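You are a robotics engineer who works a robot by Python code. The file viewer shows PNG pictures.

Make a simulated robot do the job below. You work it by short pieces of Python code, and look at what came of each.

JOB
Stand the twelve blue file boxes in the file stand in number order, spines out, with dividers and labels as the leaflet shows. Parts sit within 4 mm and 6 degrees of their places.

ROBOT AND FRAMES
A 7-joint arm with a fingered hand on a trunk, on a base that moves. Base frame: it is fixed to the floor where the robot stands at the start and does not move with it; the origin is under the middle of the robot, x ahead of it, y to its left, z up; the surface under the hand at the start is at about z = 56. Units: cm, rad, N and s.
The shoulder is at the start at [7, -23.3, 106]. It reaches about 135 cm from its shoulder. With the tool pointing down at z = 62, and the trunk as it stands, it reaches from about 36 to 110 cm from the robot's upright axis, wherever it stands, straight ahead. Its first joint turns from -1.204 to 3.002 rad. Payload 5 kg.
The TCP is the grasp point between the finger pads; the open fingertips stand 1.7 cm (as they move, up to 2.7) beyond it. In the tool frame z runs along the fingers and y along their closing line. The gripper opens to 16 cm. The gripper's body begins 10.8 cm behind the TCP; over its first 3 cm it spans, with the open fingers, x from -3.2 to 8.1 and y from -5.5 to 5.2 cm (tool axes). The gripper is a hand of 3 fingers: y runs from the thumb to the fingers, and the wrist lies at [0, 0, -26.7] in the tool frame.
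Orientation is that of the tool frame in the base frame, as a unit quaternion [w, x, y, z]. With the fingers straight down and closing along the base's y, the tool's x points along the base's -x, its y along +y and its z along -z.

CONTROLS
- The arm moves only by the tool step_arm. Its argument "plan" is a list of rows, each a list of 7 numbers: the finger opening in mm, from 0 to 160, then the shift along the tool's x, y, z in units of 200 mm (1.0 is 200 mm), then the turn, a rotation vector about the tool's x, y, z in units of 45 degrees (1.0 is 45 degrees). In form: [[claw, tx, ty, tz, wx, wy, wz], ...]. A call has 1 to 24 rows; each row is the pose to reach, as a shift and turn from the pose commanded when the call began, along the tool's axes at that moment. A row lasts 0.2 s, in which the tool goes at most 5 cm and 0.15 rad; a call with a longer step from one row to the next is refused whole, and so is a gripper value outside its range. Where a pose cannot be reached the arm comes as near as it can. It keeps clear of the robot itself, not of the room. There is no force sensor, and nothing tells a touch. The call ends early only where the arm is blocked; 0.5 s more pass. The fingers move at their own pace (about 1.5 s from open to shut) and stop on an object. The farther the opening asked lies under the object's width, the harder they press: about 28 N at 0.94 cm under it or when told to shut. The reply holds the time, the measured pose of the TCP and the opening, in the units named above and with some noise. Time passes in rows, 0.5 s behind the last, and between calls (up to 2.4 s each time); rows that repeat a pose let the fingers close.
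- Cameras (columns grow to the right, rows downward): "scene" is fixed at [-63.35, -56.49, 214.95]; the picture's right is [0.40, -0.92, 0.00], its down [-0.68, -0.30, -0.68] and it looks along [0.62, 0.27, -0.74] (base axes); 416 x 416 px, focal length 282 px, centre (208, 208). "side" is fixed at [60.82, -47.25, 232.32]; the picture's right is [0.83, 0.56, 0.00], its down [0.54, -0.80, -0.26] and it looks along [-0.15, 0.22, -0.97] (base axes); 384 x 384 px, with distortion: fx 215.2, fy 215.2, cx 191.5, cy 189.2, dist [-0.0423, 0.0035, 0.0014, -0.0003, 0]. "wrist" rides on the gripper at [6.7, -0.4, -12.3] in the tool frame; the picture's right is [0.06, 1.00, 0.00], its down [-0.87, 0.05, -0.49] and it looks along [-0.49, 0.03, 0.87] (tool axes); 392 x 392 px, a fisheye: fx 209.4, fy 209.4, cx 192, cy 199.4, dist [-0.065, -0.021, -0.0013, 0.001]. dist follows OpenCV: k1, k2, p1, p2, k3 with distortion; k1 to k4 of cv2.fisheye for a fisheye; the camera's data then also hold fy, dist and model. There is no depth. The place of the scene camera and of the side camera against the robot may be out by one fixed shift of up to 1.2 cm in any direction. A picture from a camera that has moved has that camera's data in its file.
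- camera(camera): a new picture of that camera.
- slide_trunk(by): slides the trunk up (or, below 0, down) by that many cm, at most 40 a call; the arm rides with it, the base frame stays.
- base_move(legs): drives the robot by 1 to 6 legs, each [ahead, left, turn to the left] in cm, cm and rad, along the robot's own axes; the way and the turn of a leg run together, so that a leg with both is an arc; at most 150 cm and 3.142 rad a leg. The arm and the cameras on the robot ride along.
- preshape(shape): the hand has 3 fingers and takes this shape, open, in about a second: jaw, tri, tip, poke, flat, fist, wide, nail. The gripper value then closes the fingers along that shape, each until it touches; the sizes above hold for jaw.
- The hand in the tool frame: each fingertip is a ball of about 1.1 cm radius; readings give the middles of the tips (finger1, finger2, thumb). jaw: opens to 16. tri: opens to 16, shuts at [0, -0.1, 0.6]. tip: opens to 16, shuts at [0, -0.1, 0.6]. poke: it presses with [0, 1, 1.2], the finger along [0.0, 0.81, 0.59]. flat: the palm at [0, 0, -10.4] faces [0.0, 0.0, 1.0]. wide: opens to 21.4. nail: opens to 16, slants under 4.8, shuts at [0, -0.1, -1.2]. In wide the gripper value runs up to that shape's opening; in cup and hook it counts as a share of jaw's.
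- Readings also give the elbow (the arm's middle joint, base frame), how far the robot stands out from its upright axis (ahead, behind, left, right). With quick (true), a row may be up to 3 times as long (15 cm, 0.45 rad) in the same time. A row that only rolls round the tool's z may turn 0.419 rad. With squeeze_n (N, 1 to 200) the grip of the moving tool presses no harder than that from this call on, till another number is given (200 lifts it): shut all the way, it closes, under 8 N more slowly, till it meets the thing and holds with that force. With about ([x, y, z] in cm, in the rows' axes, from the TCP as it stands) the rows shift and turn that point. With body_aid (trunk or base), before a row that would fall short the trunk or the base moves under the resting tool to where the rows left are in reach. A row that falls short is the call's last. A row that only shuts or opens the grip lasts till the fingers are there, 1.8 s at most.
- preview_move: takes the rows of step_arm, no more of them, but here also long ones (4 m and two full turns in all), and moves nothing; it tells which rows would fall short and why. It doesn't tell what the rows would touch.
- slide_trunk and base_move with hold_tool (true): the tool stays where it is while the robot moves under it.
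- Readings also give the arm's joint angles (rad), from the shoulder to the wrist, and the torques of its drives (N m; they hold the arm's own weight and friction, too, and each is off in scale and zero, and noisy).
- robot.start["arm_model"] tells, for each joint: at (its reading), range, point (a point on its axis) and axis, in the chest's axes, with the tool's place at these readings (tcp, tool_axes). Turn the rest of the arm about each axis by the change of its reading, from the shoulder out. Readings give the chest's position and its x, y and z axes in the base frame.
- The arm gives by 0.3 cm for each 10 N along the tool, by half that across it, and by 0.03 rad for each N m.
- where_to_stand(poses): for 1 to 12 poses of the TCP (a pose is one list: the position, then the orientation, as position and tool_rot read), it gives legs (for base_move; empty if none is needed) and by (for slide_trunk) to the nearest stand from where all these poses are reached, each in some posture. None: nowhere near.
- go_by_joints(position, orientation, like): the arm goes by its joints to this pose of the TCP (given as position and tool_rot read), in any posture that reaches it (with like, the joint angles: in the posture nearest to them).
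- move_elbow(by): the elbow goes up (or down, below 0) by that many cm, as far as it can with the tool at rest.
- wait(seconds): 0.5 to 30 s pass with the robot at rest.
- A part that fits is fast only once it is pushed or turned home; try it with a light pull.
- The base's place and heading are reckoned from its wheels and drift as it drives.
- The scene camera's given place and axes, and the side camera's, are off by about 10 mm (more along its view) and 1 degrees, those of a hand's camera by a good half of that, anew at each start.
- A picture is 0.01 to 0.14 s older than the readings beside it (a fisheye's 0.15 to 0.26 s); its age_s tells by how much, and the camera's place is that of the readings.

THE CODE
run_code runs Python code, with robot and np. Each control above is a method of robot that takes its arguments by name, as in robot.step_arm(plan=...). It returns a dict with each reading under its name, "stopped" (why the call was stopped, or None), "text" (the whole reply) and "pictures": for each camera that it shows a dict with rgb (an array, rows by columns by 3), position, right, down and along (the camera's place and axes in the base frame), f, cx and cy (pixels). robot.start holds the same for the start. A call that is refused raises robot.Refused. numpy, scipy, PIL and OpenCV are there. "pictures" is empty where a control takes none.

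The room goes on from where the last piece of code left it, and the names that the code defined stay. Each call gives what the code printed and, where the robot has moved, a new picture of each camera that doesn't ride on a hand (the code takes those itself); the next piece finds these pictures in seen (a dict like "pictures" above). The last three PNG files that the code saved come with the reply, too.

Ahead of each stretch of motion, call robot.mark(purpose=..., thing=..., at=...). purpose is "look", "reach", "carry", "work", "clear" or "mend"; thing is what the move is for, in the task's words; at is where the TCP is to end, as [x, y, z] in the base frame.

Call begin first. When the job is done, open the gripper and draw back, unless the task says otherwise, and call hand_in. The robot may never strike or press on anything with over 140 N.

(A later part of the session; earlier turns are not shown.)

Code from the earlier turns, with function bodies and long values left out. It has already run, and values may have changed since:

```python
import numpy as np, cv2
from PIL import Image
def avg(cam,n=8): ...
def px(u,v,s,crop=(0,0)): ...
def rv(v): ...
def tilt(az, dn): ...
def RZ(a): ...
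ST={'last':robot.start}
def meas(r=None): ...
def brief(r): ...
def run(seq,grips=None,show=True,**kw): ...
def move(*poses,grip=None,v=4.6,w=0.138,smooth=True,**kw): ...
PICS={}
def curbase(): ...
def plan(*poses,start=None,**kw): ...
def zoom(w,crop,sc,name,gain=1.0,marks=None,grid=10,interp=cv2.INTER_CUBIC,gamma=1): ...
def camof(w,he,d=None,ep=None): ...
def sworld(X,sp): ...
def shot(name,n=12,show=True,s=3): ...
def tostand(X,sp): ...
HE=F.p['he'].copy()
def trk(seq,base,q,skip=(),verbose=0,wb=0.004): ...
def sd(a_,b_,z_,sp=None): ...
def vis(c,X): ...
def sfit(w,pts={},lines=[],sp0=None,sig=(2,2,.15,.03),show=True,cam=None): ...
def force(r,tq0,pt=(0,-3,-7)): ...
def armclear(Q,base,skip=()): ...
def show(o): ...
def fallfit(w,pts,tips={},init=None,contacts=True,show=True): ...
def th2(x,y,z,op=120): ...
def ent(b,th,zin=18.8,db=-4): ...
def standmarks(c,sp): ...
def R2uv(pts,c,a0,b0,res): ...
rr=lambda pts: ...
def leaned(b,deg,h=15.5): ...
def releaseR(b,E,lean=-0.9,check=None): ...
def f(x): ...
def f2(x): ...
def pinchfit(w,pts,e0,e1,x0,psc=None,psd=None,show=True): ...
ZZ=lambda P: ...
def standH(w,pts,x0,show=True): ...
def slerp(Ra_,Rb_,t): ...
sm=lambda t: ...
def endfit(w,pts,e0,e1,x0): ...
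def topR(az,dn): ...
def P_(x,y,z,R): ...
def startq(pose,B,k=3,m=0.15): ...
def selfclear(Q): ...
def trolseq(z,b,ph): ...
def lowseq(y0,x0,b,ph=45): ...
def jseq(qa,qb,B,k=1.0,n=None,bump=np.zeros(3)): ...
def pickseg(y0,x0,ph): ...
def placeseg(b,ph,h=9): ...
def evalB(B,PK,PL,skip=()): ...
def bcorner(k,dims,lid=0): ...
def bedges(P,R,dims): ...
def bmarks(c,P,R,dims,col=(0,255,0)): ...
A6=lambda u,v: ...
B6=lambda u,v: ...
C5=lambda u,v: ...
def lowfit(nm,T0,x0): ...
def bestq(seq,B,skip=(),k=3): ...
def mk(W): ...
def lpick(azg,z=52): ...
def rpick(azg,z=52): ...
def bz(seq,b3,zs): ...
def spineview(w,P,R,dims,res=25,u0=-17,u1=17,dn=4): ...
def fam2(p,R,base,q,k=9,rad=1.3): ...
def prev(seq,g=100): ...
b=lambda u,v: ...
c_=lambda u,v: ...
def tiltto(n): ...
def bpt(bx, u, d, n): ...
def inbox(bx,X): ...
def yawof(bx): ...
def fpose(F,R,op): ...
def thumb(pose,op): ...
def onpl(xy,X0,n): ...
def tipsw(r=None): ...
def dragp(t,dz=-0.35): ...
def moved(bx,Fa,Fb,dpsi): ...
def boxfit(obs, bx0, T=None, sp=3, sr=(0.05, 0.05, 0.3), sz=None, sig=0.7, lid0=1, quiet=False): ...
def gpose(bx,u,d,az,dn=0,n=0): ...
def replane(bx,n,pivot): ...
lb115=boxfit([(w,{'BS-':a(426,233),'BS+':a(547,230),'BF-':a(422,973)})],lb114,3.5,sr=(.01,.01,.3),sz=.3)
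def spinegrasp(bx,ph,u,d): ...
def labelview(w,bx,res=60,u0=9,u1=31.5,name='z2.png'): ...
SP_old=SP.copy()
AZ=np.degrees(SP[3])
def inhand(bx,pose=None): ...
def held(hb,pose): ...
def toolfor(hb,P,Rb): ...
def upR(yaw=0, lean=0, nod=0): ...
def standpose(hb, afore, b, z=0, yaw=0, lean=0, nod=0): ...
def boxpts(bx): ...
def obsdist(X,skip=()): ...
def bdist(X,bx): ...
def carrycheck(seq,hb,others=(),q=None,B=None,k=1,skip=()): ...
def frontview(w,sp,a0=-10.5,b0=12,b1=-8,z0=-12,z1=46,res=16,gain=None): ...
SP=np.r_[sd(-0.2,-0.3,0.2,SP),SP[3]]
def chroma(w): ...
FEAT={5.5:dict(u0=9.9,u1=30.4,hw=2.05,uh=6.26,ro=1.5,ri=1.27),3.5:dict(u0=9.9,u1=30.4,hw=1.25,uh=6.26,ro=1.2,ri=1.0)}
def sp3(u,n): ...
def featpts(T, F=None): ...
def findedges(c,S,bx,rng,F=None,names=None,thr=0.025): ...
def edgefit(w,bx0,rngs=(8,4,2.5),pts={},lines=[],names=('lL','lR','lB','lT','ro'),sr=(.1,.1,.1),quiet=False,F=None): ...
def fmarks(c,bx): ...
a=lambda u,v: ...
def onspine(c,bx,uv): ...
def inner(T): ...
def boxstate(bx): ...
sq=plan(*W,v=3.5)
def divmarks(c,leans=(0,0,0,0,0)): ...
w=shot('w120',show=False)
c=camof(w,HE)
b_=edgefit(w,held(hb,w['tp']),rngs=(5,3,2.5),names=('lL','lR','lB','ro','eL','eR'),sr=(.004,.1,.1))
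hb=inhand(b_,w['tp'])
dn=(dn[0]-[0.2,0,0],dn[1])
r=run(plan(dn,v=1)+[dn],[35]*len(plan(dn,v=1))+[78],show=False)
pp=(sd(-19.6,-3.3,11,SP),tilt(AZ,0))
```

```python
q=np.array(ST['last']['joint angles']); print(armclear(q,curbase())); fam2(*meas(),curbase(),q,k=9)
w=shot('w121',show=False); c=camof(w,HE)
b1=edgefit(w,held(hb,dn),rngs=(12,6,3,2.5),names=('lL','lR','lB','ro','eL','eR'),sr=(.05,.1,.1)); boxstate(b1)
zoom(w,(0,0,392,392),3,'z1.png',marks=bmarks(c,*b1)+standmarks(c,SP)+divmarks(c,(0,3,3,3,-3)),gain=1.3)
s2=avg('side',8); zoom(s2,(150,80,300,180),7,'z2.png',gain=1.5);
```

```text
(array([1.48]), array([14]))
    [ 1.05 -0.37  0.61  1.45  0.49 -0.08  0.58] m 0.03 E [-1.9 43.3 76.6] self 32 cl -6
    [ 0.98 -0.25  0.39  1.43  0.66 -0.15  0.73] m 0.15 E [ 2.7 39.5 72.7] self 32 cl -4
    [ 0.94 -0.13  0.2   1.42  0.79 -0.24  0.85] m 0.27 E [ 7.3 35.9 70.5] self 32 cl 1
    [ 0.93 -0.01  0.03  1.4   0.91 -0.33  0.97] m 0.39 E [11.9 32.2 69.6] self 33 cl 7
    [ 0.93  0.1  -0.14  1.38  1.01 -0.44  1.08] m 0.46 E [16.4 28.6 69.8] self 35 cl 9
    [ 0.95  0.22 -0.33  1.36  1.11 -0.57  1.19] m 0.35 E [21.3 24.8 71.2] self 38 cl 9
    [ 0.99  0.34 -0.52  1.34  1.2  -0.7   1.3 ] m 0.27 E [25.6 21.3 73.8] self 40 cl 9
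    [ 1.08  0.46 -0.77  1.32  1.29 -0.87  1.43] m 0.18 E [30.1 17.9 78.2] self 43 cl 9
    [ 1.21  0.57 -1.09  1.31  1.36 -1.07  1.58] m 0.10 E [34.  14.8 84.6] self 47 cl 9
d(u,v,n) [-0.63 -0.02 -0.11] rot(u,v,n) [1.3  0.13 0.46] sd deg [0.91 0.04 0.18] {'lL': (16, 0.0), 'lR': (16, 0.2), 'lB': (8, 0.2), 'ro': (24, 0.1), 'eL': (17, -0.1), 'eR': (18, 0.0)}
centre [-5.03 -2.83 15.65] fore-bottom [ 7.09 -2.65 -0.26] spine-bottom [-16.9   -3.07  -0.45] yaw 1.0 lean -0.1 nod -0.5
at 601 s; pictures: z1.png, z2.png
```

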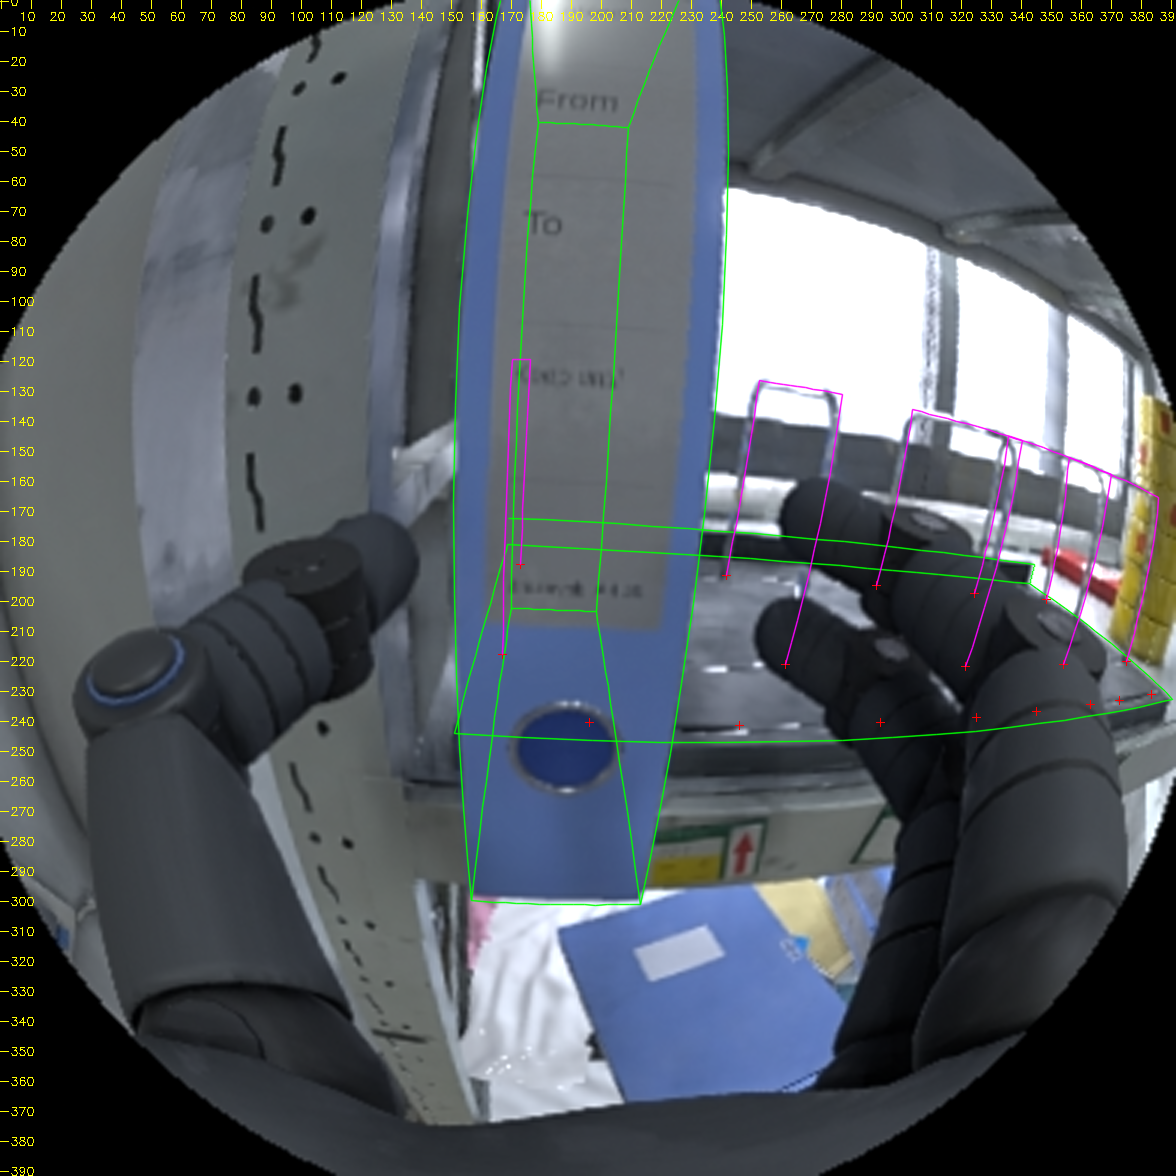

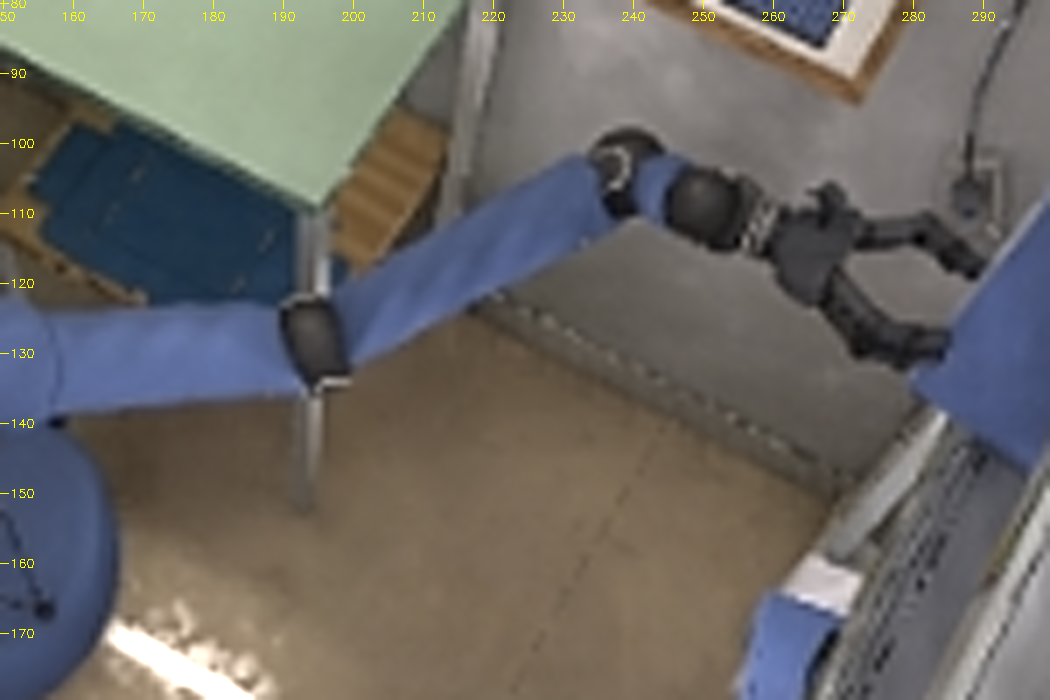

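```python
zoom(w,(215,165,305,260),11,'z1.png',marks=standmarks(c,SP),gain=1.3)
zoom(w,(330,180,392,250),14,'z2.png',marks=standmarks(c,SP),gain=1.0)
zoom(w,(145,220,235,310),10,'z3.png',marks=bmarks(c,*b1),gain=1.8);
```

```text
at 601 s; pictures: z1.png, z2.png, z3.png
```

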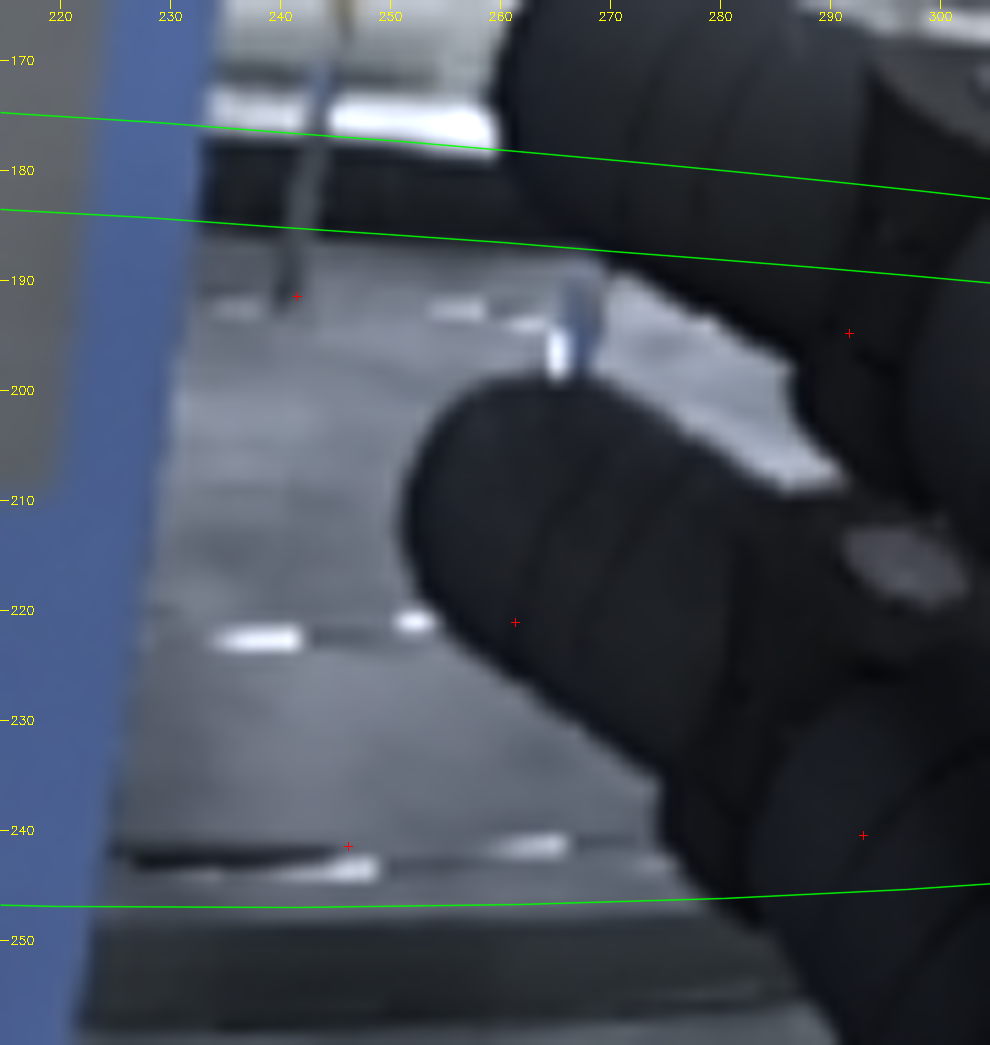

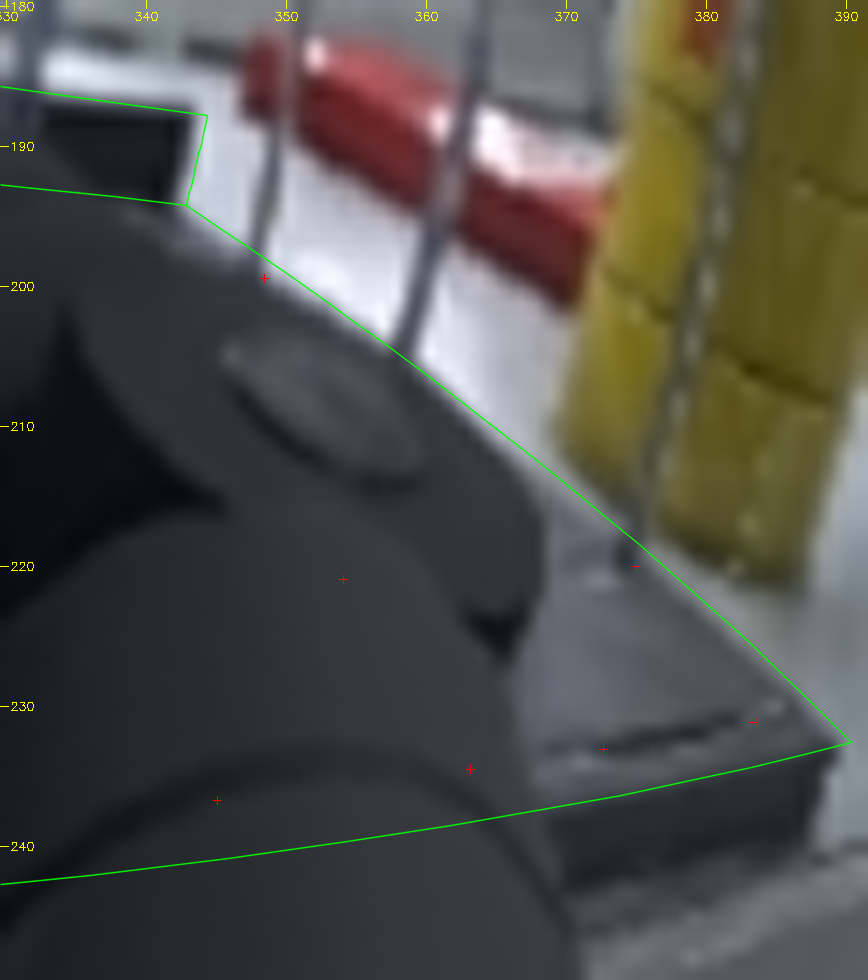

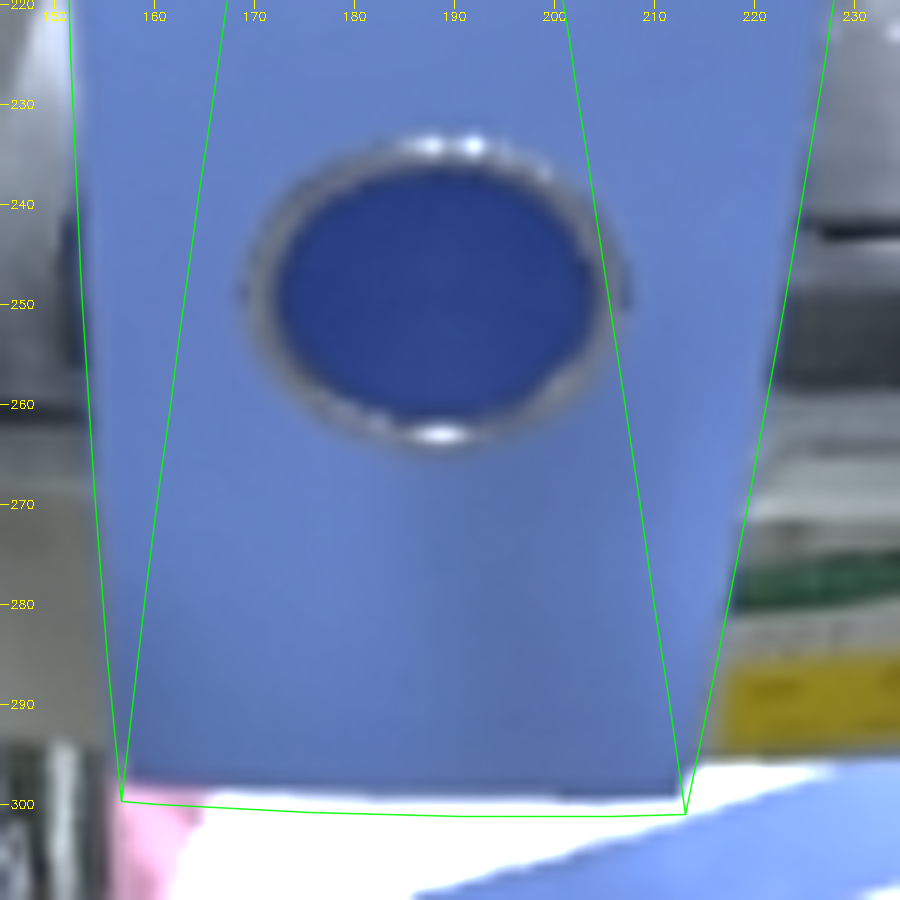

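```python
print('bottom edge u',onspine(c,b1,[(165,298.7),(185,299.4),(205,299.5)])[:,0])
SP=sfit(w,{'hB1':(240.5,192.4),'sR0':(246.6,242.6),'hF4':(374.3,219.6),'lipRT':(343.4,187.3)},[(([-7.8,1,0],[-7.8,-55,0]),[(230,248.3),(260,248.0),(280,247.4),(370,237.7),(380,235.2)]),(([19.95,1,2.3],[19.95,-55,2.3]),[(240,177.5),(255,178.6),(335,186.6)])],sp0=SP,sig=(.5,.5,.3,.01)); AZ=np.degrees(SP[3])
du=float(np.mean(onspine(c,b1,[(165,298.7),(185,299.4),(205,299.5)])[:,0]))
for T in FEAT:
    for k in ('u0','u1','uh'): FEAT[T][k]-=du
b1=edgefit(w,b1,rngs=(4,3,2.5),names=('lL','lR','lB','ro','eL','eR'),sr=(.05,.1,.1)); boxstate(b1); print(FEAT)
def chk(seq,skip=(),q=None,B=None,lim=3.0):
    o=trk(seq,B or curbase(),ST['last']['joint angles'] if q is None else q,skip); print(show(o)); return o
def safe(seq,skip=('sh1',),lim=3.0,**kw):
    o=chk(seq,skip,**kw); assert o['ok'] and o['cl'][0]>=lim and o['m']>0.04, 'unsafe'; return o
```

```text
bottom edge u [0.25 0.27 0.27]
sp [85.167, 63.295, 92.185, 0.075] dx [-0.014, 0.095, -0.115, 0.011] sd [0.127, 0.069, 0.077, 0.002] res [ 0.7 -0.9 -0.3  0.4 -0.2  0.8 -0.1  1.1 -0.4 -0.2  0.2  1.   0.5  0.7  0.6  0. ]
d(u,v,n) [0.27 0.02 0.  ] rot(u,v,n) [-0.02  0.01  0.01] sd deg [0.91 0.04 0.18] {'lL': (16, -0.0), 'lR': (16, 0.1), 'lB': (8, 0.2), 'ro': (24, 0.1), 'eL': (17, -0.1), 'eR': (18, 0.1)}
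centre [-4.79 -2.82 16.04] fore-bottom [ 7.34 -2.78  0.14] spine-bottom [-16.66  -2.94  -0.06] yaw 0.4 lean -0.1 nod -0.5
{5.5: {'u0': 9.709129277408538, 'u1': 29.76912927740854, 'hw': 2.01, 'uh': 6.1391292774085375, 'ro': 1.51, 'ri': 1.28}, 3.5: {'u0': 9.709129277408538, 'u1': 29.76912927740854, 'hw': 1.25, 'uh': 6.1391292774085375, 'ro': 1.2, 'ri': 1.0}}
at 601 s; pictures: none, as the robot has not moved
```

```python
robot.mark(purpose='mend',thing='elbow away from the table leg, to push file box A-01 home',at=[float(x) for x in sd(-19.2,-3.05,11,SP)])
r=robot.move_elbow(by=-2); ST['last']=r; brief(r); print(armclear(np.array(r['joint angles']),curbase()))
pp=(sd(-19.3,-3.0,11,SP),tilt(AZ,0)); sq=plan(pp)+plan((sd(-5.8,-3.25,11,SP),tilt(AZ,0)),start=pp); o=chk(sq,('sh1',))
```

```text
t 601.9 stop None pos [67.95, 58.64, 103.19] open 7.85 q [0.925, -0.044, 0.059, 1.431, 0.897, -0.319, 0.925] elbow [11.32, 32.94, 69.46] base [-38.25, 2.41, 0.922] chest [-37.61, 2.49, 100.13]
(array([4.68]), array([14]))
{'ok': True, 'q': array([ 1.1 ,  0.05,  0.13,  1.1 ,  0.82, -0.39,  1.05]), 'm': 0.32, 'cl': (2.7, 'green', 0)}
at 602 s; pictures: scene, side
```

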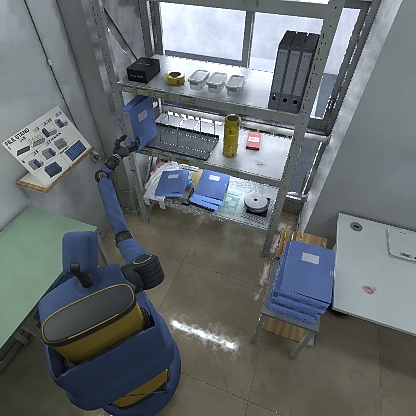

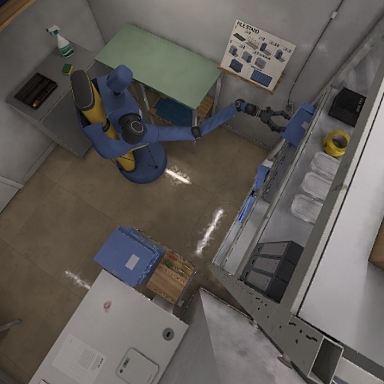

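```python
robot.mark(purpose='work',thing='file box A-01 (push it home)',at=[float(x) for x in sd(-5.8,-3.25,11,SP)])
pp=(sd(-19.1,-3.0,11.3,SP),tilt(AZ,-1)); sq=plan(pp,w=.06); safe(sq,lim=2.5)
r=run(sq+[pp],[78]*len(sq)+[16]); print(r['fingertips'],armclear(np.array(r['joint angles']),curbase())); print(tostand(tipsw(),SP))
```

```text
{'ok': True, 'q': array([ 0.97, -0.09,  0.09,  1.43,  0.97, -0.41,  0.83]), 'm': 0.31, 'cl': (2.1, 'green', 1)}
Traceback (most recent call last):
  File "code309", line 2, in <module>
    pp=(sd(-19.1,-3.0,11.3,SP),tilt(AZ,-1)); sq=plan(pp,w=.06); safe(sq,lim=2.5)
                                                                ~~~~^^^^^^^^^^^^
  File "code307", line 10, in safe
    o=chk(seq,skip,**kw); assert o['ok'] and o['cl'][0]>=lim and o['m']>0.04, 'unsafe'; return o
                                 ^^^^^^^^^^^^^^^^^^^^^^^^^^^^^^^^^^^^^^^^^^^
AssertionError: unsafe
at 602 s; pictures: none, as the robot has not moved
```

```python
pp=(sd(-19.0,-3.0,11.3,SP),tilt(AZ+1,-4)); sq=plan(pp,w=.06); safe(sq,lim=2.5)
r=run(sq+[pp],[78]*len(sq)+[16]); print(r['fingertips'],armclear(np.array(r['joint angles']),curbase())); print(tostand(tipsw(),SP)); tq0=np.array(r['joint torques'])
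```

```text
{'ok': True, 'q': array([ 0.94, -0.06,  0.07,  1.45,  0.92, -0.4 ,  0.89]), 'm': 0.34, 'cl': (3.8, 'green', 1)}
t 604.4 stop None pos [66.41, 58.66, 103.44] open 1.42 q [0.934, -0.072, 0.07, 1.477, 0.93, -0.401, 0.862] elbow [10.16, 33.92, 69.78] base [-38.26, 2.42, 0.922] chest [-37.61, 2.49, 100.13]
  err [-0.04 -0.22 -0.05] [0.05 0.11 0.14]
[[1.52, 1.68, 0.6], [-1.51, 1.65, 0.65], [-0.05, -1.75, 0.41]] (array([3.13]), array([14]))
[[-18.52  -4.89  12.81]
 [-18.27  -4.85   9.79]
 [-18.67  -1.46  11.23]]
at 604 s; pictures: scene, side
```

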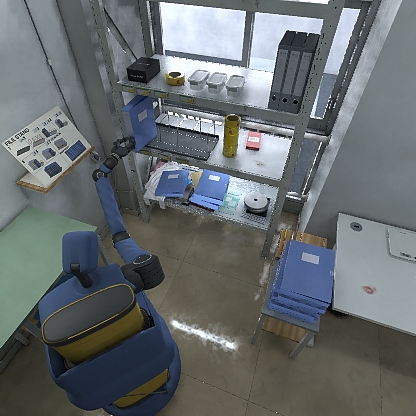

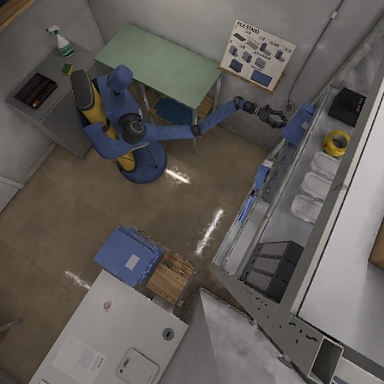

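```python
p1=(sd(-9.2,-2.95,11.2,SP),tilt(AZ-1,-1)); sq=plan(p1,v=1.8); safe(sq,skip=('sh1','postL'),lim=2.5)
r=run(sq); print(r['fingertips'],force(r,tq0,(0,0,1.5))); print(tostand(tipsw(),SP))
def standbox(aspine,b,T,yaw=0): Rb=upR(yaw); return (sd(aspine,b,0,SP)-Rb@np.array([-16,12,0]),Rb,np.array([32,24,T]))
w=shot('w122',show=False); c=camof(w,HE)
b1=edgefit(w,standbox(-7.7,-3,5.5),rngs=(10,5,3,2.5),names=('lL','lR','lB','ro','eL','eR'),sr=(.02,.02,.02)); boxstate(b1)
zoom(w,(0,0,392,392),3,'z1.png',marks=bmarks(c,*b1)+standmarks(c,SP)+divmarks(c,(0,3,3,3,-3)),gain=1.3);
```

```text
{'ok': True, 'q': array([ 1.07, -0.02,  0.17,  1.18,  0.85, -0.35,  0.97]), 'm': 0.34, 'cl': (3.5, 'green', 0)}
t 606.3 stop None pos [76.36, 59.43, 103.34] open 1.63 q [1.066, -0.009, 0.143, 1.213, 0.873, -0.37, 0.96] elbow [15.37, 34.77, 76.1] base [-38.26, 2.41, 0.922] chest [-37.59, 2.46, 99.99]
  err [ 0.15 -0.23 -0.05] [ 0.05  0.19 -0.14]
[[1.45, 1.82, 0.57], [-1.52, 1.77, 0.57], [-0.01, -2.01, 0.44]] (array([ 2.8, -0.3,  3.6]), array([ 4.4,  2.2,  0. ,  1.5,  0.3,  0. , -0.1]))
[[-8.56 -5.03 12.61]
 [-8.52 -4.97  9.64]
 [-8.59 -1.19 11.15]]
d(u,v,n) [ 0.01 -0.24 -0.05] rot(u,v,n) [-0.16  0.01 -0.22] sd deg [0.82 0.06 0.22] {'lL': (13, 0.2), 'lR': (14, 0.2), 'lB': (5, 0.3), 'ro': (24, 0.1), 'eL': (13, -0.4), 'eR': (13, 0.1)}
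centre [ 4.56 -2.98 15.96] fore-bottom [16.5  -3.02 -0.08] spine-bottom [-7.5  -2.95  0.01] yaw -0.2 lean -0.0 nod 0.2
at 606 s; pictures: scene, side, z1.png
```

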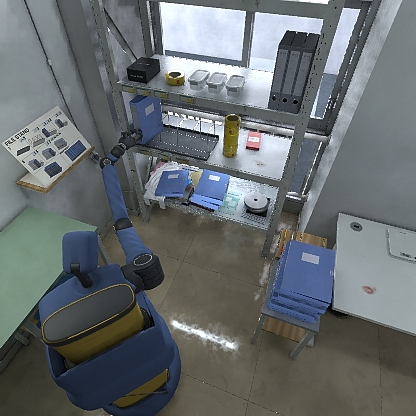

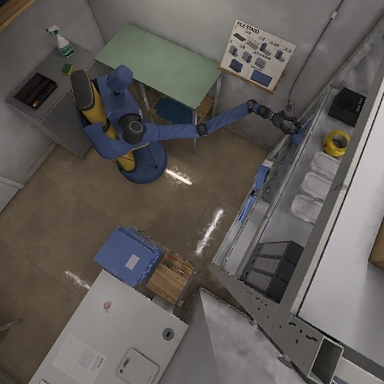

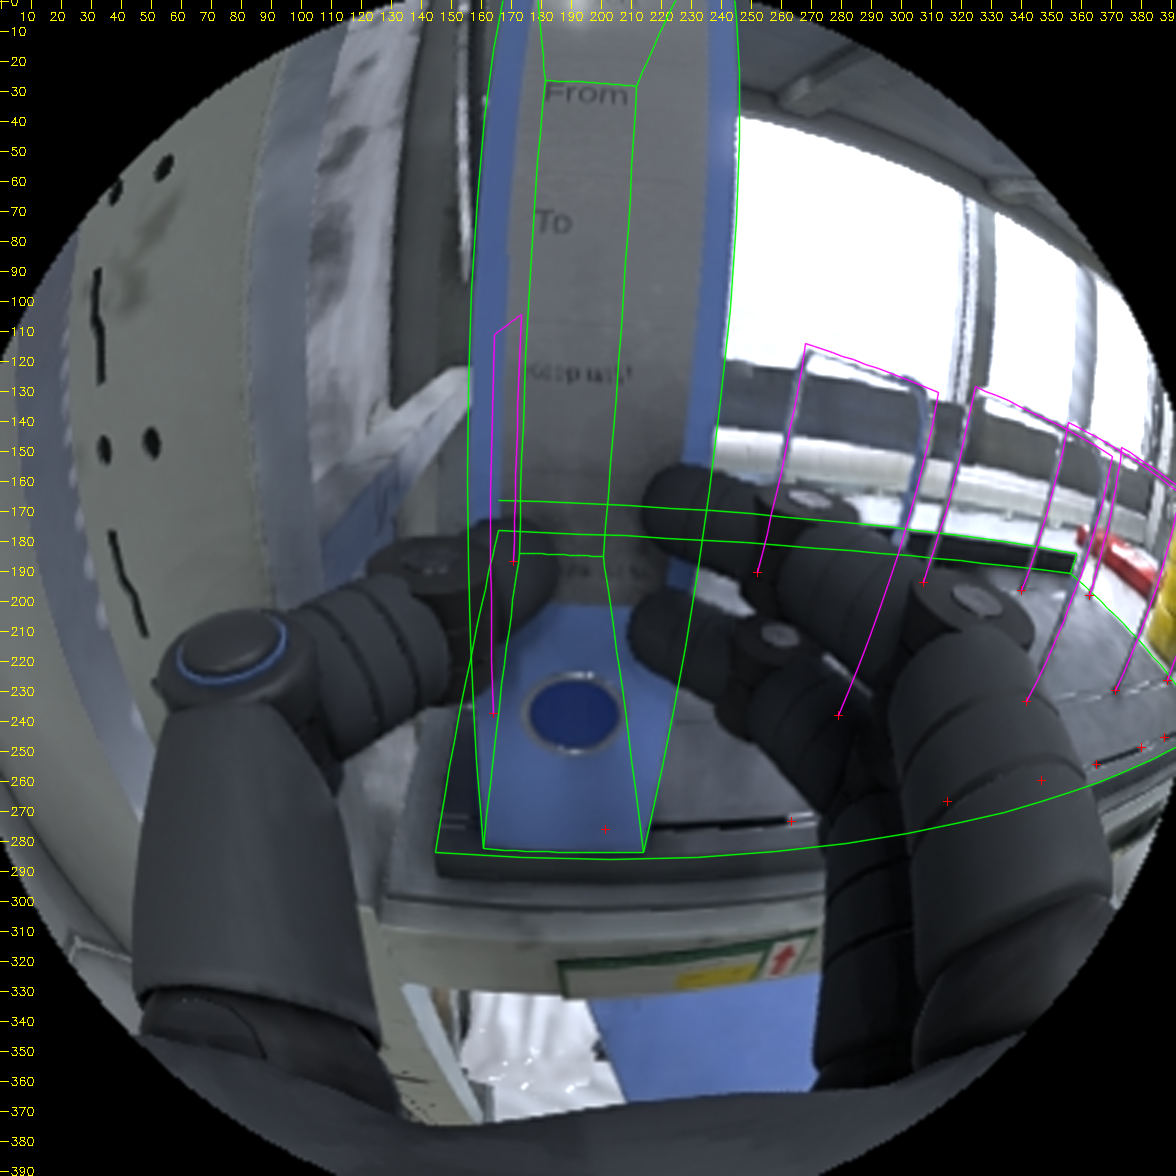

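```python
Rn=tilt(AZ+9,-1); ft=np.array(r['fingertips'][:2]).mean(0); err=meas()[0]-ST['cmd'][0]
p2=(sd(-5.25,-5.28,11.15,SP)-Rn@ft-err,Rn); sq=plan(p2,v=1.3,w=.07); safe(sq,skip=('sh1','postL'),lim=2.5)
r=run(sq); print(r['fingertips'],force(r,tq0,(0,0,1.5))); print(tostand(tipsw(),SP))
w=shot('w123',show=False); c=camof(w,HE)
b1=edgefit(w,standbox(-4.2,-3.2,5.5),rngs=(8,5,3,2.5),names=('lL','lR','lB','ro','eL','eR'),sr=(.02,.02,.02)); boxstate(b1)
zoom(w,(0,0,392,392),3,'z1.png',marks=bmarks(c,*b1)+standmarks(c,SP)+divmarks(c,(0,3,3,3,-3)),gain=1.3);
```

```text
{'ok': True, 'q': array([ 1.04,  0.04,  0.22,  1.24,  0.61, -0.49,  1.05]), 'm': 0.4, 'cl': (7.6, 'green', 0)}
t 607.3 stop None pos [79.38, 59.52, 103.51] open 1.64 q [1.033, 0.04, 0.211, 1.272, 0.627, -0.506, 1.028] elbow [17.19, 32.02, 74.8] base [-38.26, 2.42, 0.924] chest [-37.54, 2.43, 99.99]
  err [0.17 0.03 0.1 ] [-0.19 -0.08  0.1 ]
[[1.45, 1.82, 0.57], [-1.52, 1.77, 0.57], [-0.01, -2.01, 0.44]] (array([ 2. , -2. ,  2.8]), array([ 2.9,  3.9, -0.1,  2. ,  0.7,  0.2,  0.1]))
[[-5.23 -5.04 12.79]
 [-5.18 -4.99  9.82]
 [-5.94 -1.28 11.32]]
d(u,v,n) [-0.12  0.12 -0.24] rot(u,v,n) [0.81 0.42 0.33] sd deg [0.99 0.06 0.23] {'lL': (14, 0.2), 'lR': (13, 0.4), 'lB': (4, 0.3), 'ro': (24, 0.1), 'eL': (14, 0.2), 'eR': (10, 0.5)}
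centre [ 7.65 -2.75 15.95] fore-bottom [19.74 -2.69  0.02] spine-bottom [-4.26 -3.03 -0.11] yaw 0.8 lean -0.4 nod -0.3
at 607 s; pictures: scene, side, z1.png
```

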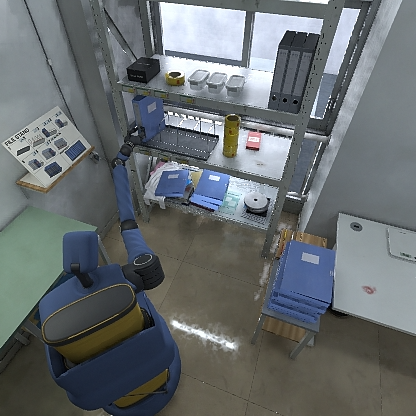

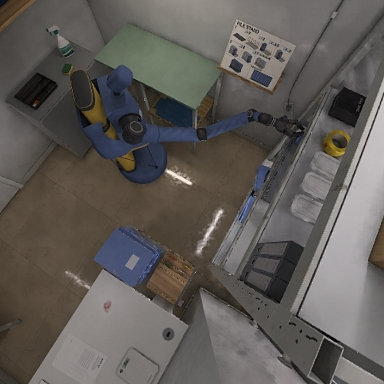

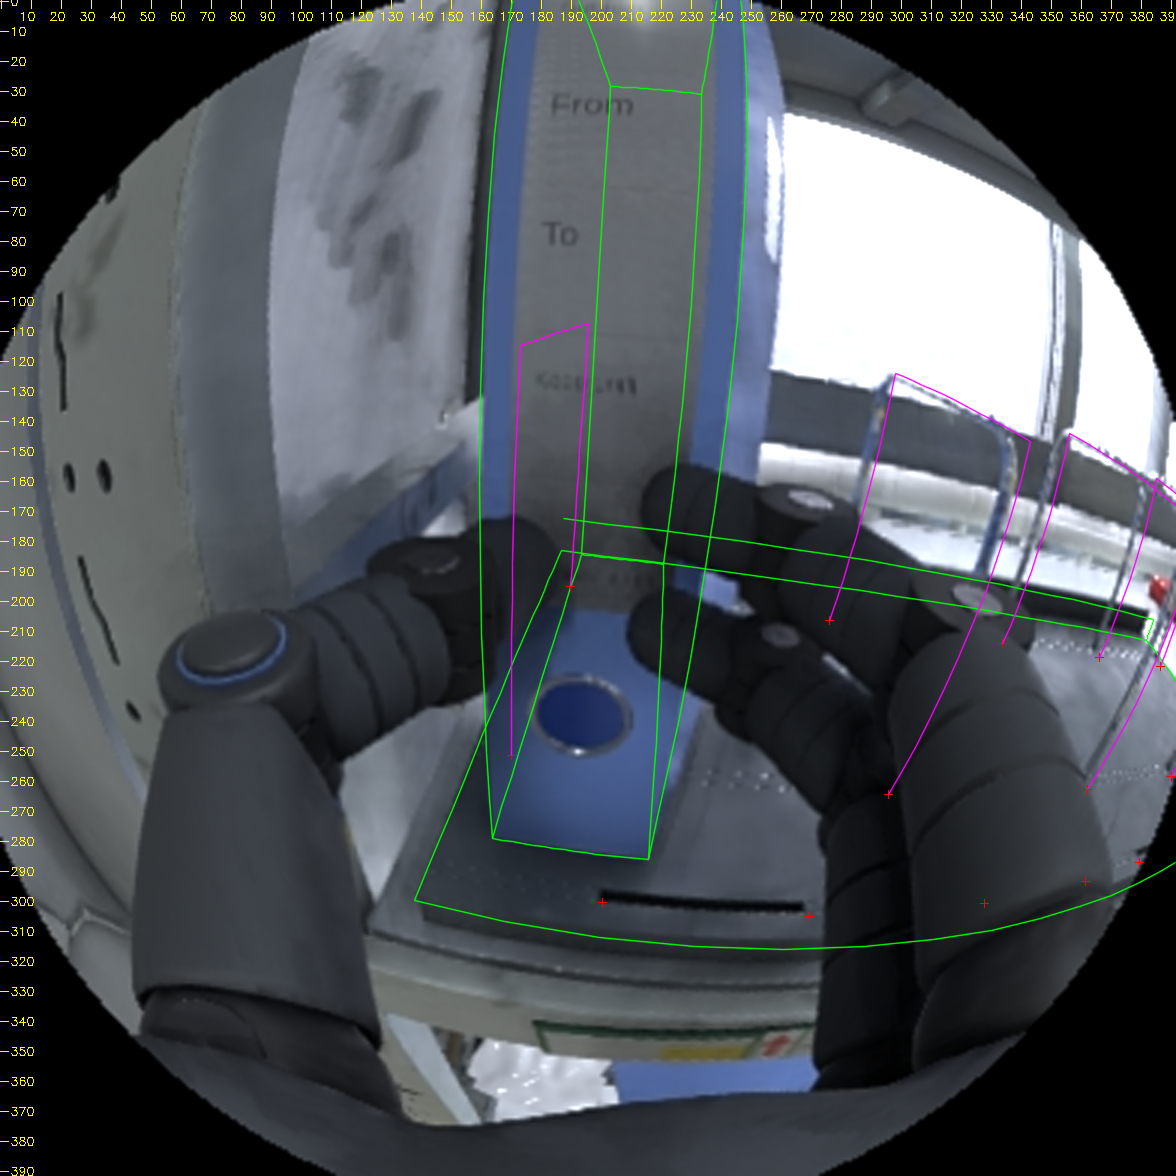

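```python
PLACED={1:b1}
w=PICS['w116']; a=lambda u,v:px(u,v,4,(40,0)); w8=PICS['w118']; a3=lambda u,v:px(u,v,3,(40,0))
lb=boxfit([(w,{'BS-':a(319,378),'BS+':a(490,371),'TS-':a(517,165)}),(w8,{'BS-':a3(62,190),'BS+':a3(186,157)}),(PICS['w115'],{'BS-':a(426,233),'BF-':a(422,973)}),(PICS['w117'],{'BS-':a3(156,187)})],lb115,3.5,sr=(.02,.02,.2))
gpre=gpose(lb,-6,2,2); print(gpre[0])
W=[(sd(-15,-5,11.3,SP),tilt(AZ+12,-1)),P_(62,47,94,tilt(AZ+12,0)@RZ(np.radians(-15))),P_(60,43,72,slerp(tilt(AZ+12,0),gpre[1],.62)),gpre]
sq=plan(*W); o=trk(sq,curbase(),ST['last']['joint angles'],verbose=2); print(show(o),len(sq))
```

```text
c [90.4 43.2 48.7] yaw 17.2 n [0.04 0.12 0.99] lid 1.0 rms px 0.8 BS- [71.5 49.6 47. ]
[65.91 46.16 49.4 ]
0 [ 77.  59. 103.] [ 1.    0.04  0.2   1.31  0.63 -0.53  1.05] m 0.44 E [16. 32. 73.] 9.6 green
2 [ 69.  56. 103.] [ 0.89  0.    0.16  1.57  0.69 -0.67  0.93] m 0.40 E [12. 30. 68.] 7.7 green
4 [64. 51. 99.] [ 0.74  0.03  0.12  1.77  0.74 -0.75  0.81] m 0.44 E [10. 25. 61.] 10.9 green
6 [62. 46. 92.] [ 0.59  0.09  0.08  1.87  0.77 -0.76  0.69] m 0.49 E [ 9. 18. 56.] 14.3 green
8 [61. 44. 85.] [ 0.49  0.13  0.02  1.88  0.85 -0.73  0.5 ] m 0.53 E [ 8. 13. 53.] 15.4 green
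10 [60. 43. 78.] [ 0.43  0.16 -0.04  1.84  0.94 -0.67  0.3 ] m 0.53 E [ 7. 10. 51.] 15.2 green
12 [60. 43. 70.] [ 0.37  0.19 -0.1   1.75  0.99 -0.58  0.15] m 0.47 E [ 6.  7. 50.] 14.8 green
14 [62. 44. 62.] [ 0.35  0.21 -0.16  1.59  1.01 -0.48  0.07] m 0.46 E [ 6.  5. 50.] 15.2 green
16 [64. 45. 54.] [ 0.38  0.22 -0.21  1.36  1.01 -0.37  0.03] m 0.46 E [ 8.  6. 51.] 16.2 green
18 [66. 46. 49.] [ 0.42  0.22 -0.25  1.21  1.01 -0.31  0.03] m 0.46 E [ 9.  8. 52.] 16.8 green
{'ok': True, 'q': array([ 0.42,  0.22, -0.25,  1.21,  1.01, -0.31,  0.03]), 'm': 0.4, 'cl': (7.7, 'green', 2)} 19
at 607 s; pictures: none, as the robot has not moved
```

```python
robot.mark(purpose='reach',thing='narrow file box on the left pile',at=[73.5,47.5,48.8])
r=run(sq,[16]*3+[66]*(len(sq)-3)); print(armclear(np.array(r['joint angles']),curbase()))
w=shot('w124',show=False); c=camof(w,HE)
zoom(w,(40,0,340,330),4,'z1.png',marks=bmarks(c,*lb),gain=1.4);
```

```text
t 611.5 stop None pos [65.9, 46.11, 49.55] open 6.55 q [0.403, 0.182, -0.18, 1.246, 0.984, -0.267, -0.028] elbow [7.37, 8.52, 51.05] base [-38.26, 2.41, 0.922] chest [-37.61, 2.45, 100.12]
  err [-0.01 -0.05  0.15] [ 0.18 -0.08 -0.1 ]
(array([15.67]), array([14]))
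at 611 s; pictures: scene, side, z1.png
```

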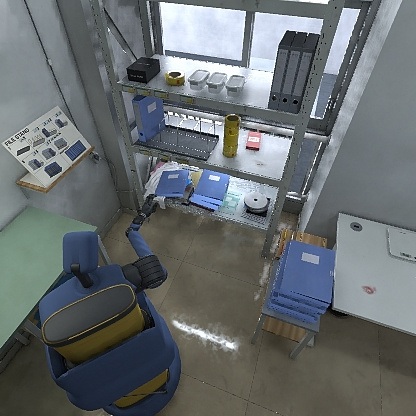

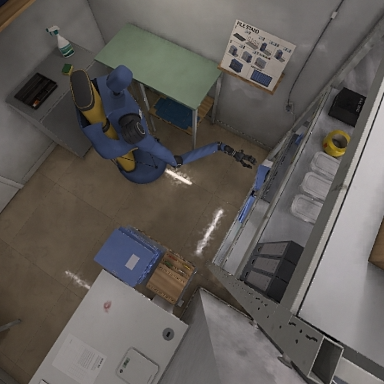

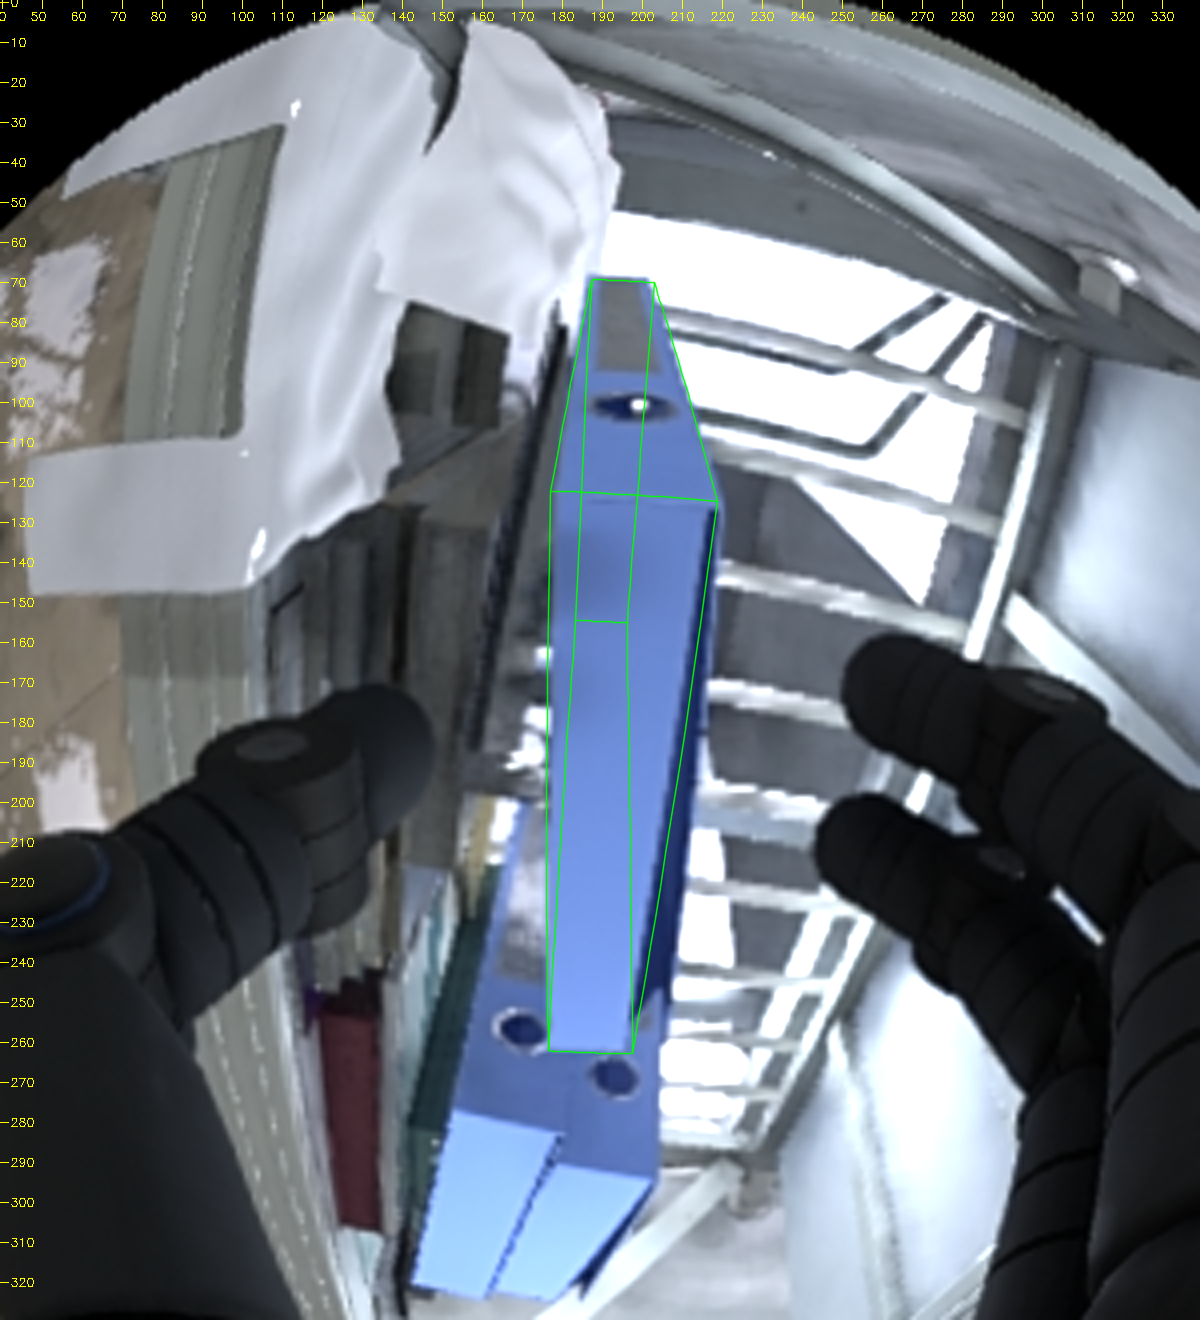

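```python
a=lambda u,v:px(u,v,4,(40,0))
lb=boxfit([(w,{'BS-':a(552,497),'BS+':a(721,502),'TS-':a(587,274),'TS+':a(654,279),'BF-':a(548,1050),'BF+':a(632,1052)})],lb,3.5,sr=(.03,.03,.1),sp=1)
g1=gpose(lb,2.6,3.2,0); print(g1[0],thumb(g1,35))
sq=plan(g1,v=3); safe(sq,skip=('sh0',))
r=run(sq+[g1],[66,62,58,56][:len(sq)]+[20],squeeze_n=18); print(inbox(lb,tipsw()))
nL=lb[1][:,2]; p0,R0=ST['cmd']; G0=p0+0.55*R0[:,2]; dpsi=42-yawof(lb); Q=rv(nL*np.radians(dpsi))
C1=onpl((82.8,42.4),lb[0],nL); G1=C1-Q@(lb[0]-G0)+[0,0,0.25]; R1=Q@R0; g2=(G1-0.55*R1[:,2],R1); pred=moved(lb,G0,G1,dpsi)
print(g2[0],[(pred[0]+pred[1]@bcorner(k,pred[2])).round(1) for k in ('BS-','BF-','TS-','TF-')])
sq=plan(g2,v=2.2,w=.07); safe(sq,skip=('sh0',))
if 3.0<r['opening']<3.8:
    robot.mark(purpose='work',thing='narrow file box on the left pile (pull it out)',at=[float(x) for x in g2[0]])
    r=run(sq)
w=shot('w125',show=False); c=camof(w,HE)
zoom(w,(40,0,340,330),4,'z1.png',marks=bmarks(c,*pred),gain=1.4);
```

```text
c [90.3 43.3 48.6] yaw 17.7 n [0.05 0.12 0.99] lid 1.0 rms px 0.4 BS- [71.3 49.6 47. ]
[74.3  47.55 48.89] [74.7  47.19 45.94]
{'ok': True, 'q': array([ 0.58,  0.19, -0.14,  0.93,  0.91, -0.19,  0.08]), 'm': 0.52, 'cl': (15.2, 'postL', 2)}
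t 613.5 stop None pos [74.28, 47.42, 49.01] open 3.39 q [0.553, 0.19, -0.134, 0.988, 0.918, -0.208, 0.054] elbow [12.27, 13.65, 54.89] base [-38.25, 2.42, 0.922] chest [-37.54, 2.5, 100.12]
  err [-0.02 -0.13  0.12] [0.02 0.13 0.05]
[[ 2.9  1.9  0.9]
 [ 2.   4.7  0.9]
 [ 2.4  3.3 -4.3]]
[66.49 39.75 50.51] [array([62.8, 40.4, 48.9]), array([79. , 22.7, 50.2]), array([86.4, 61.7, 45. ]), array([102.6,  44. ,  46.4])]
{'ok': True, 'q': array([ 0.16,  0.42, -0.07,  1.53,  0.45, -0.38,  0.25]), 'm': 0.59, 'cl': (16.5, 'postL', 0)}
t 616.3 stop None pos [66.59, 39.44, 50.73] open 3.26 q [0.148, 0.428, -0.08, 1.562, 0.469, -0.407, 0.241] elbow [9.93, -10.87, 49.84] base [-38.26, 2.41, 0.922] chest [-37.48, 2.24, 100.13]
  err [ 0.1  -0.31  0.22] [ 0.03  0.08 -0.07]
at 616 s; pictures: scene, side, z1.png
```

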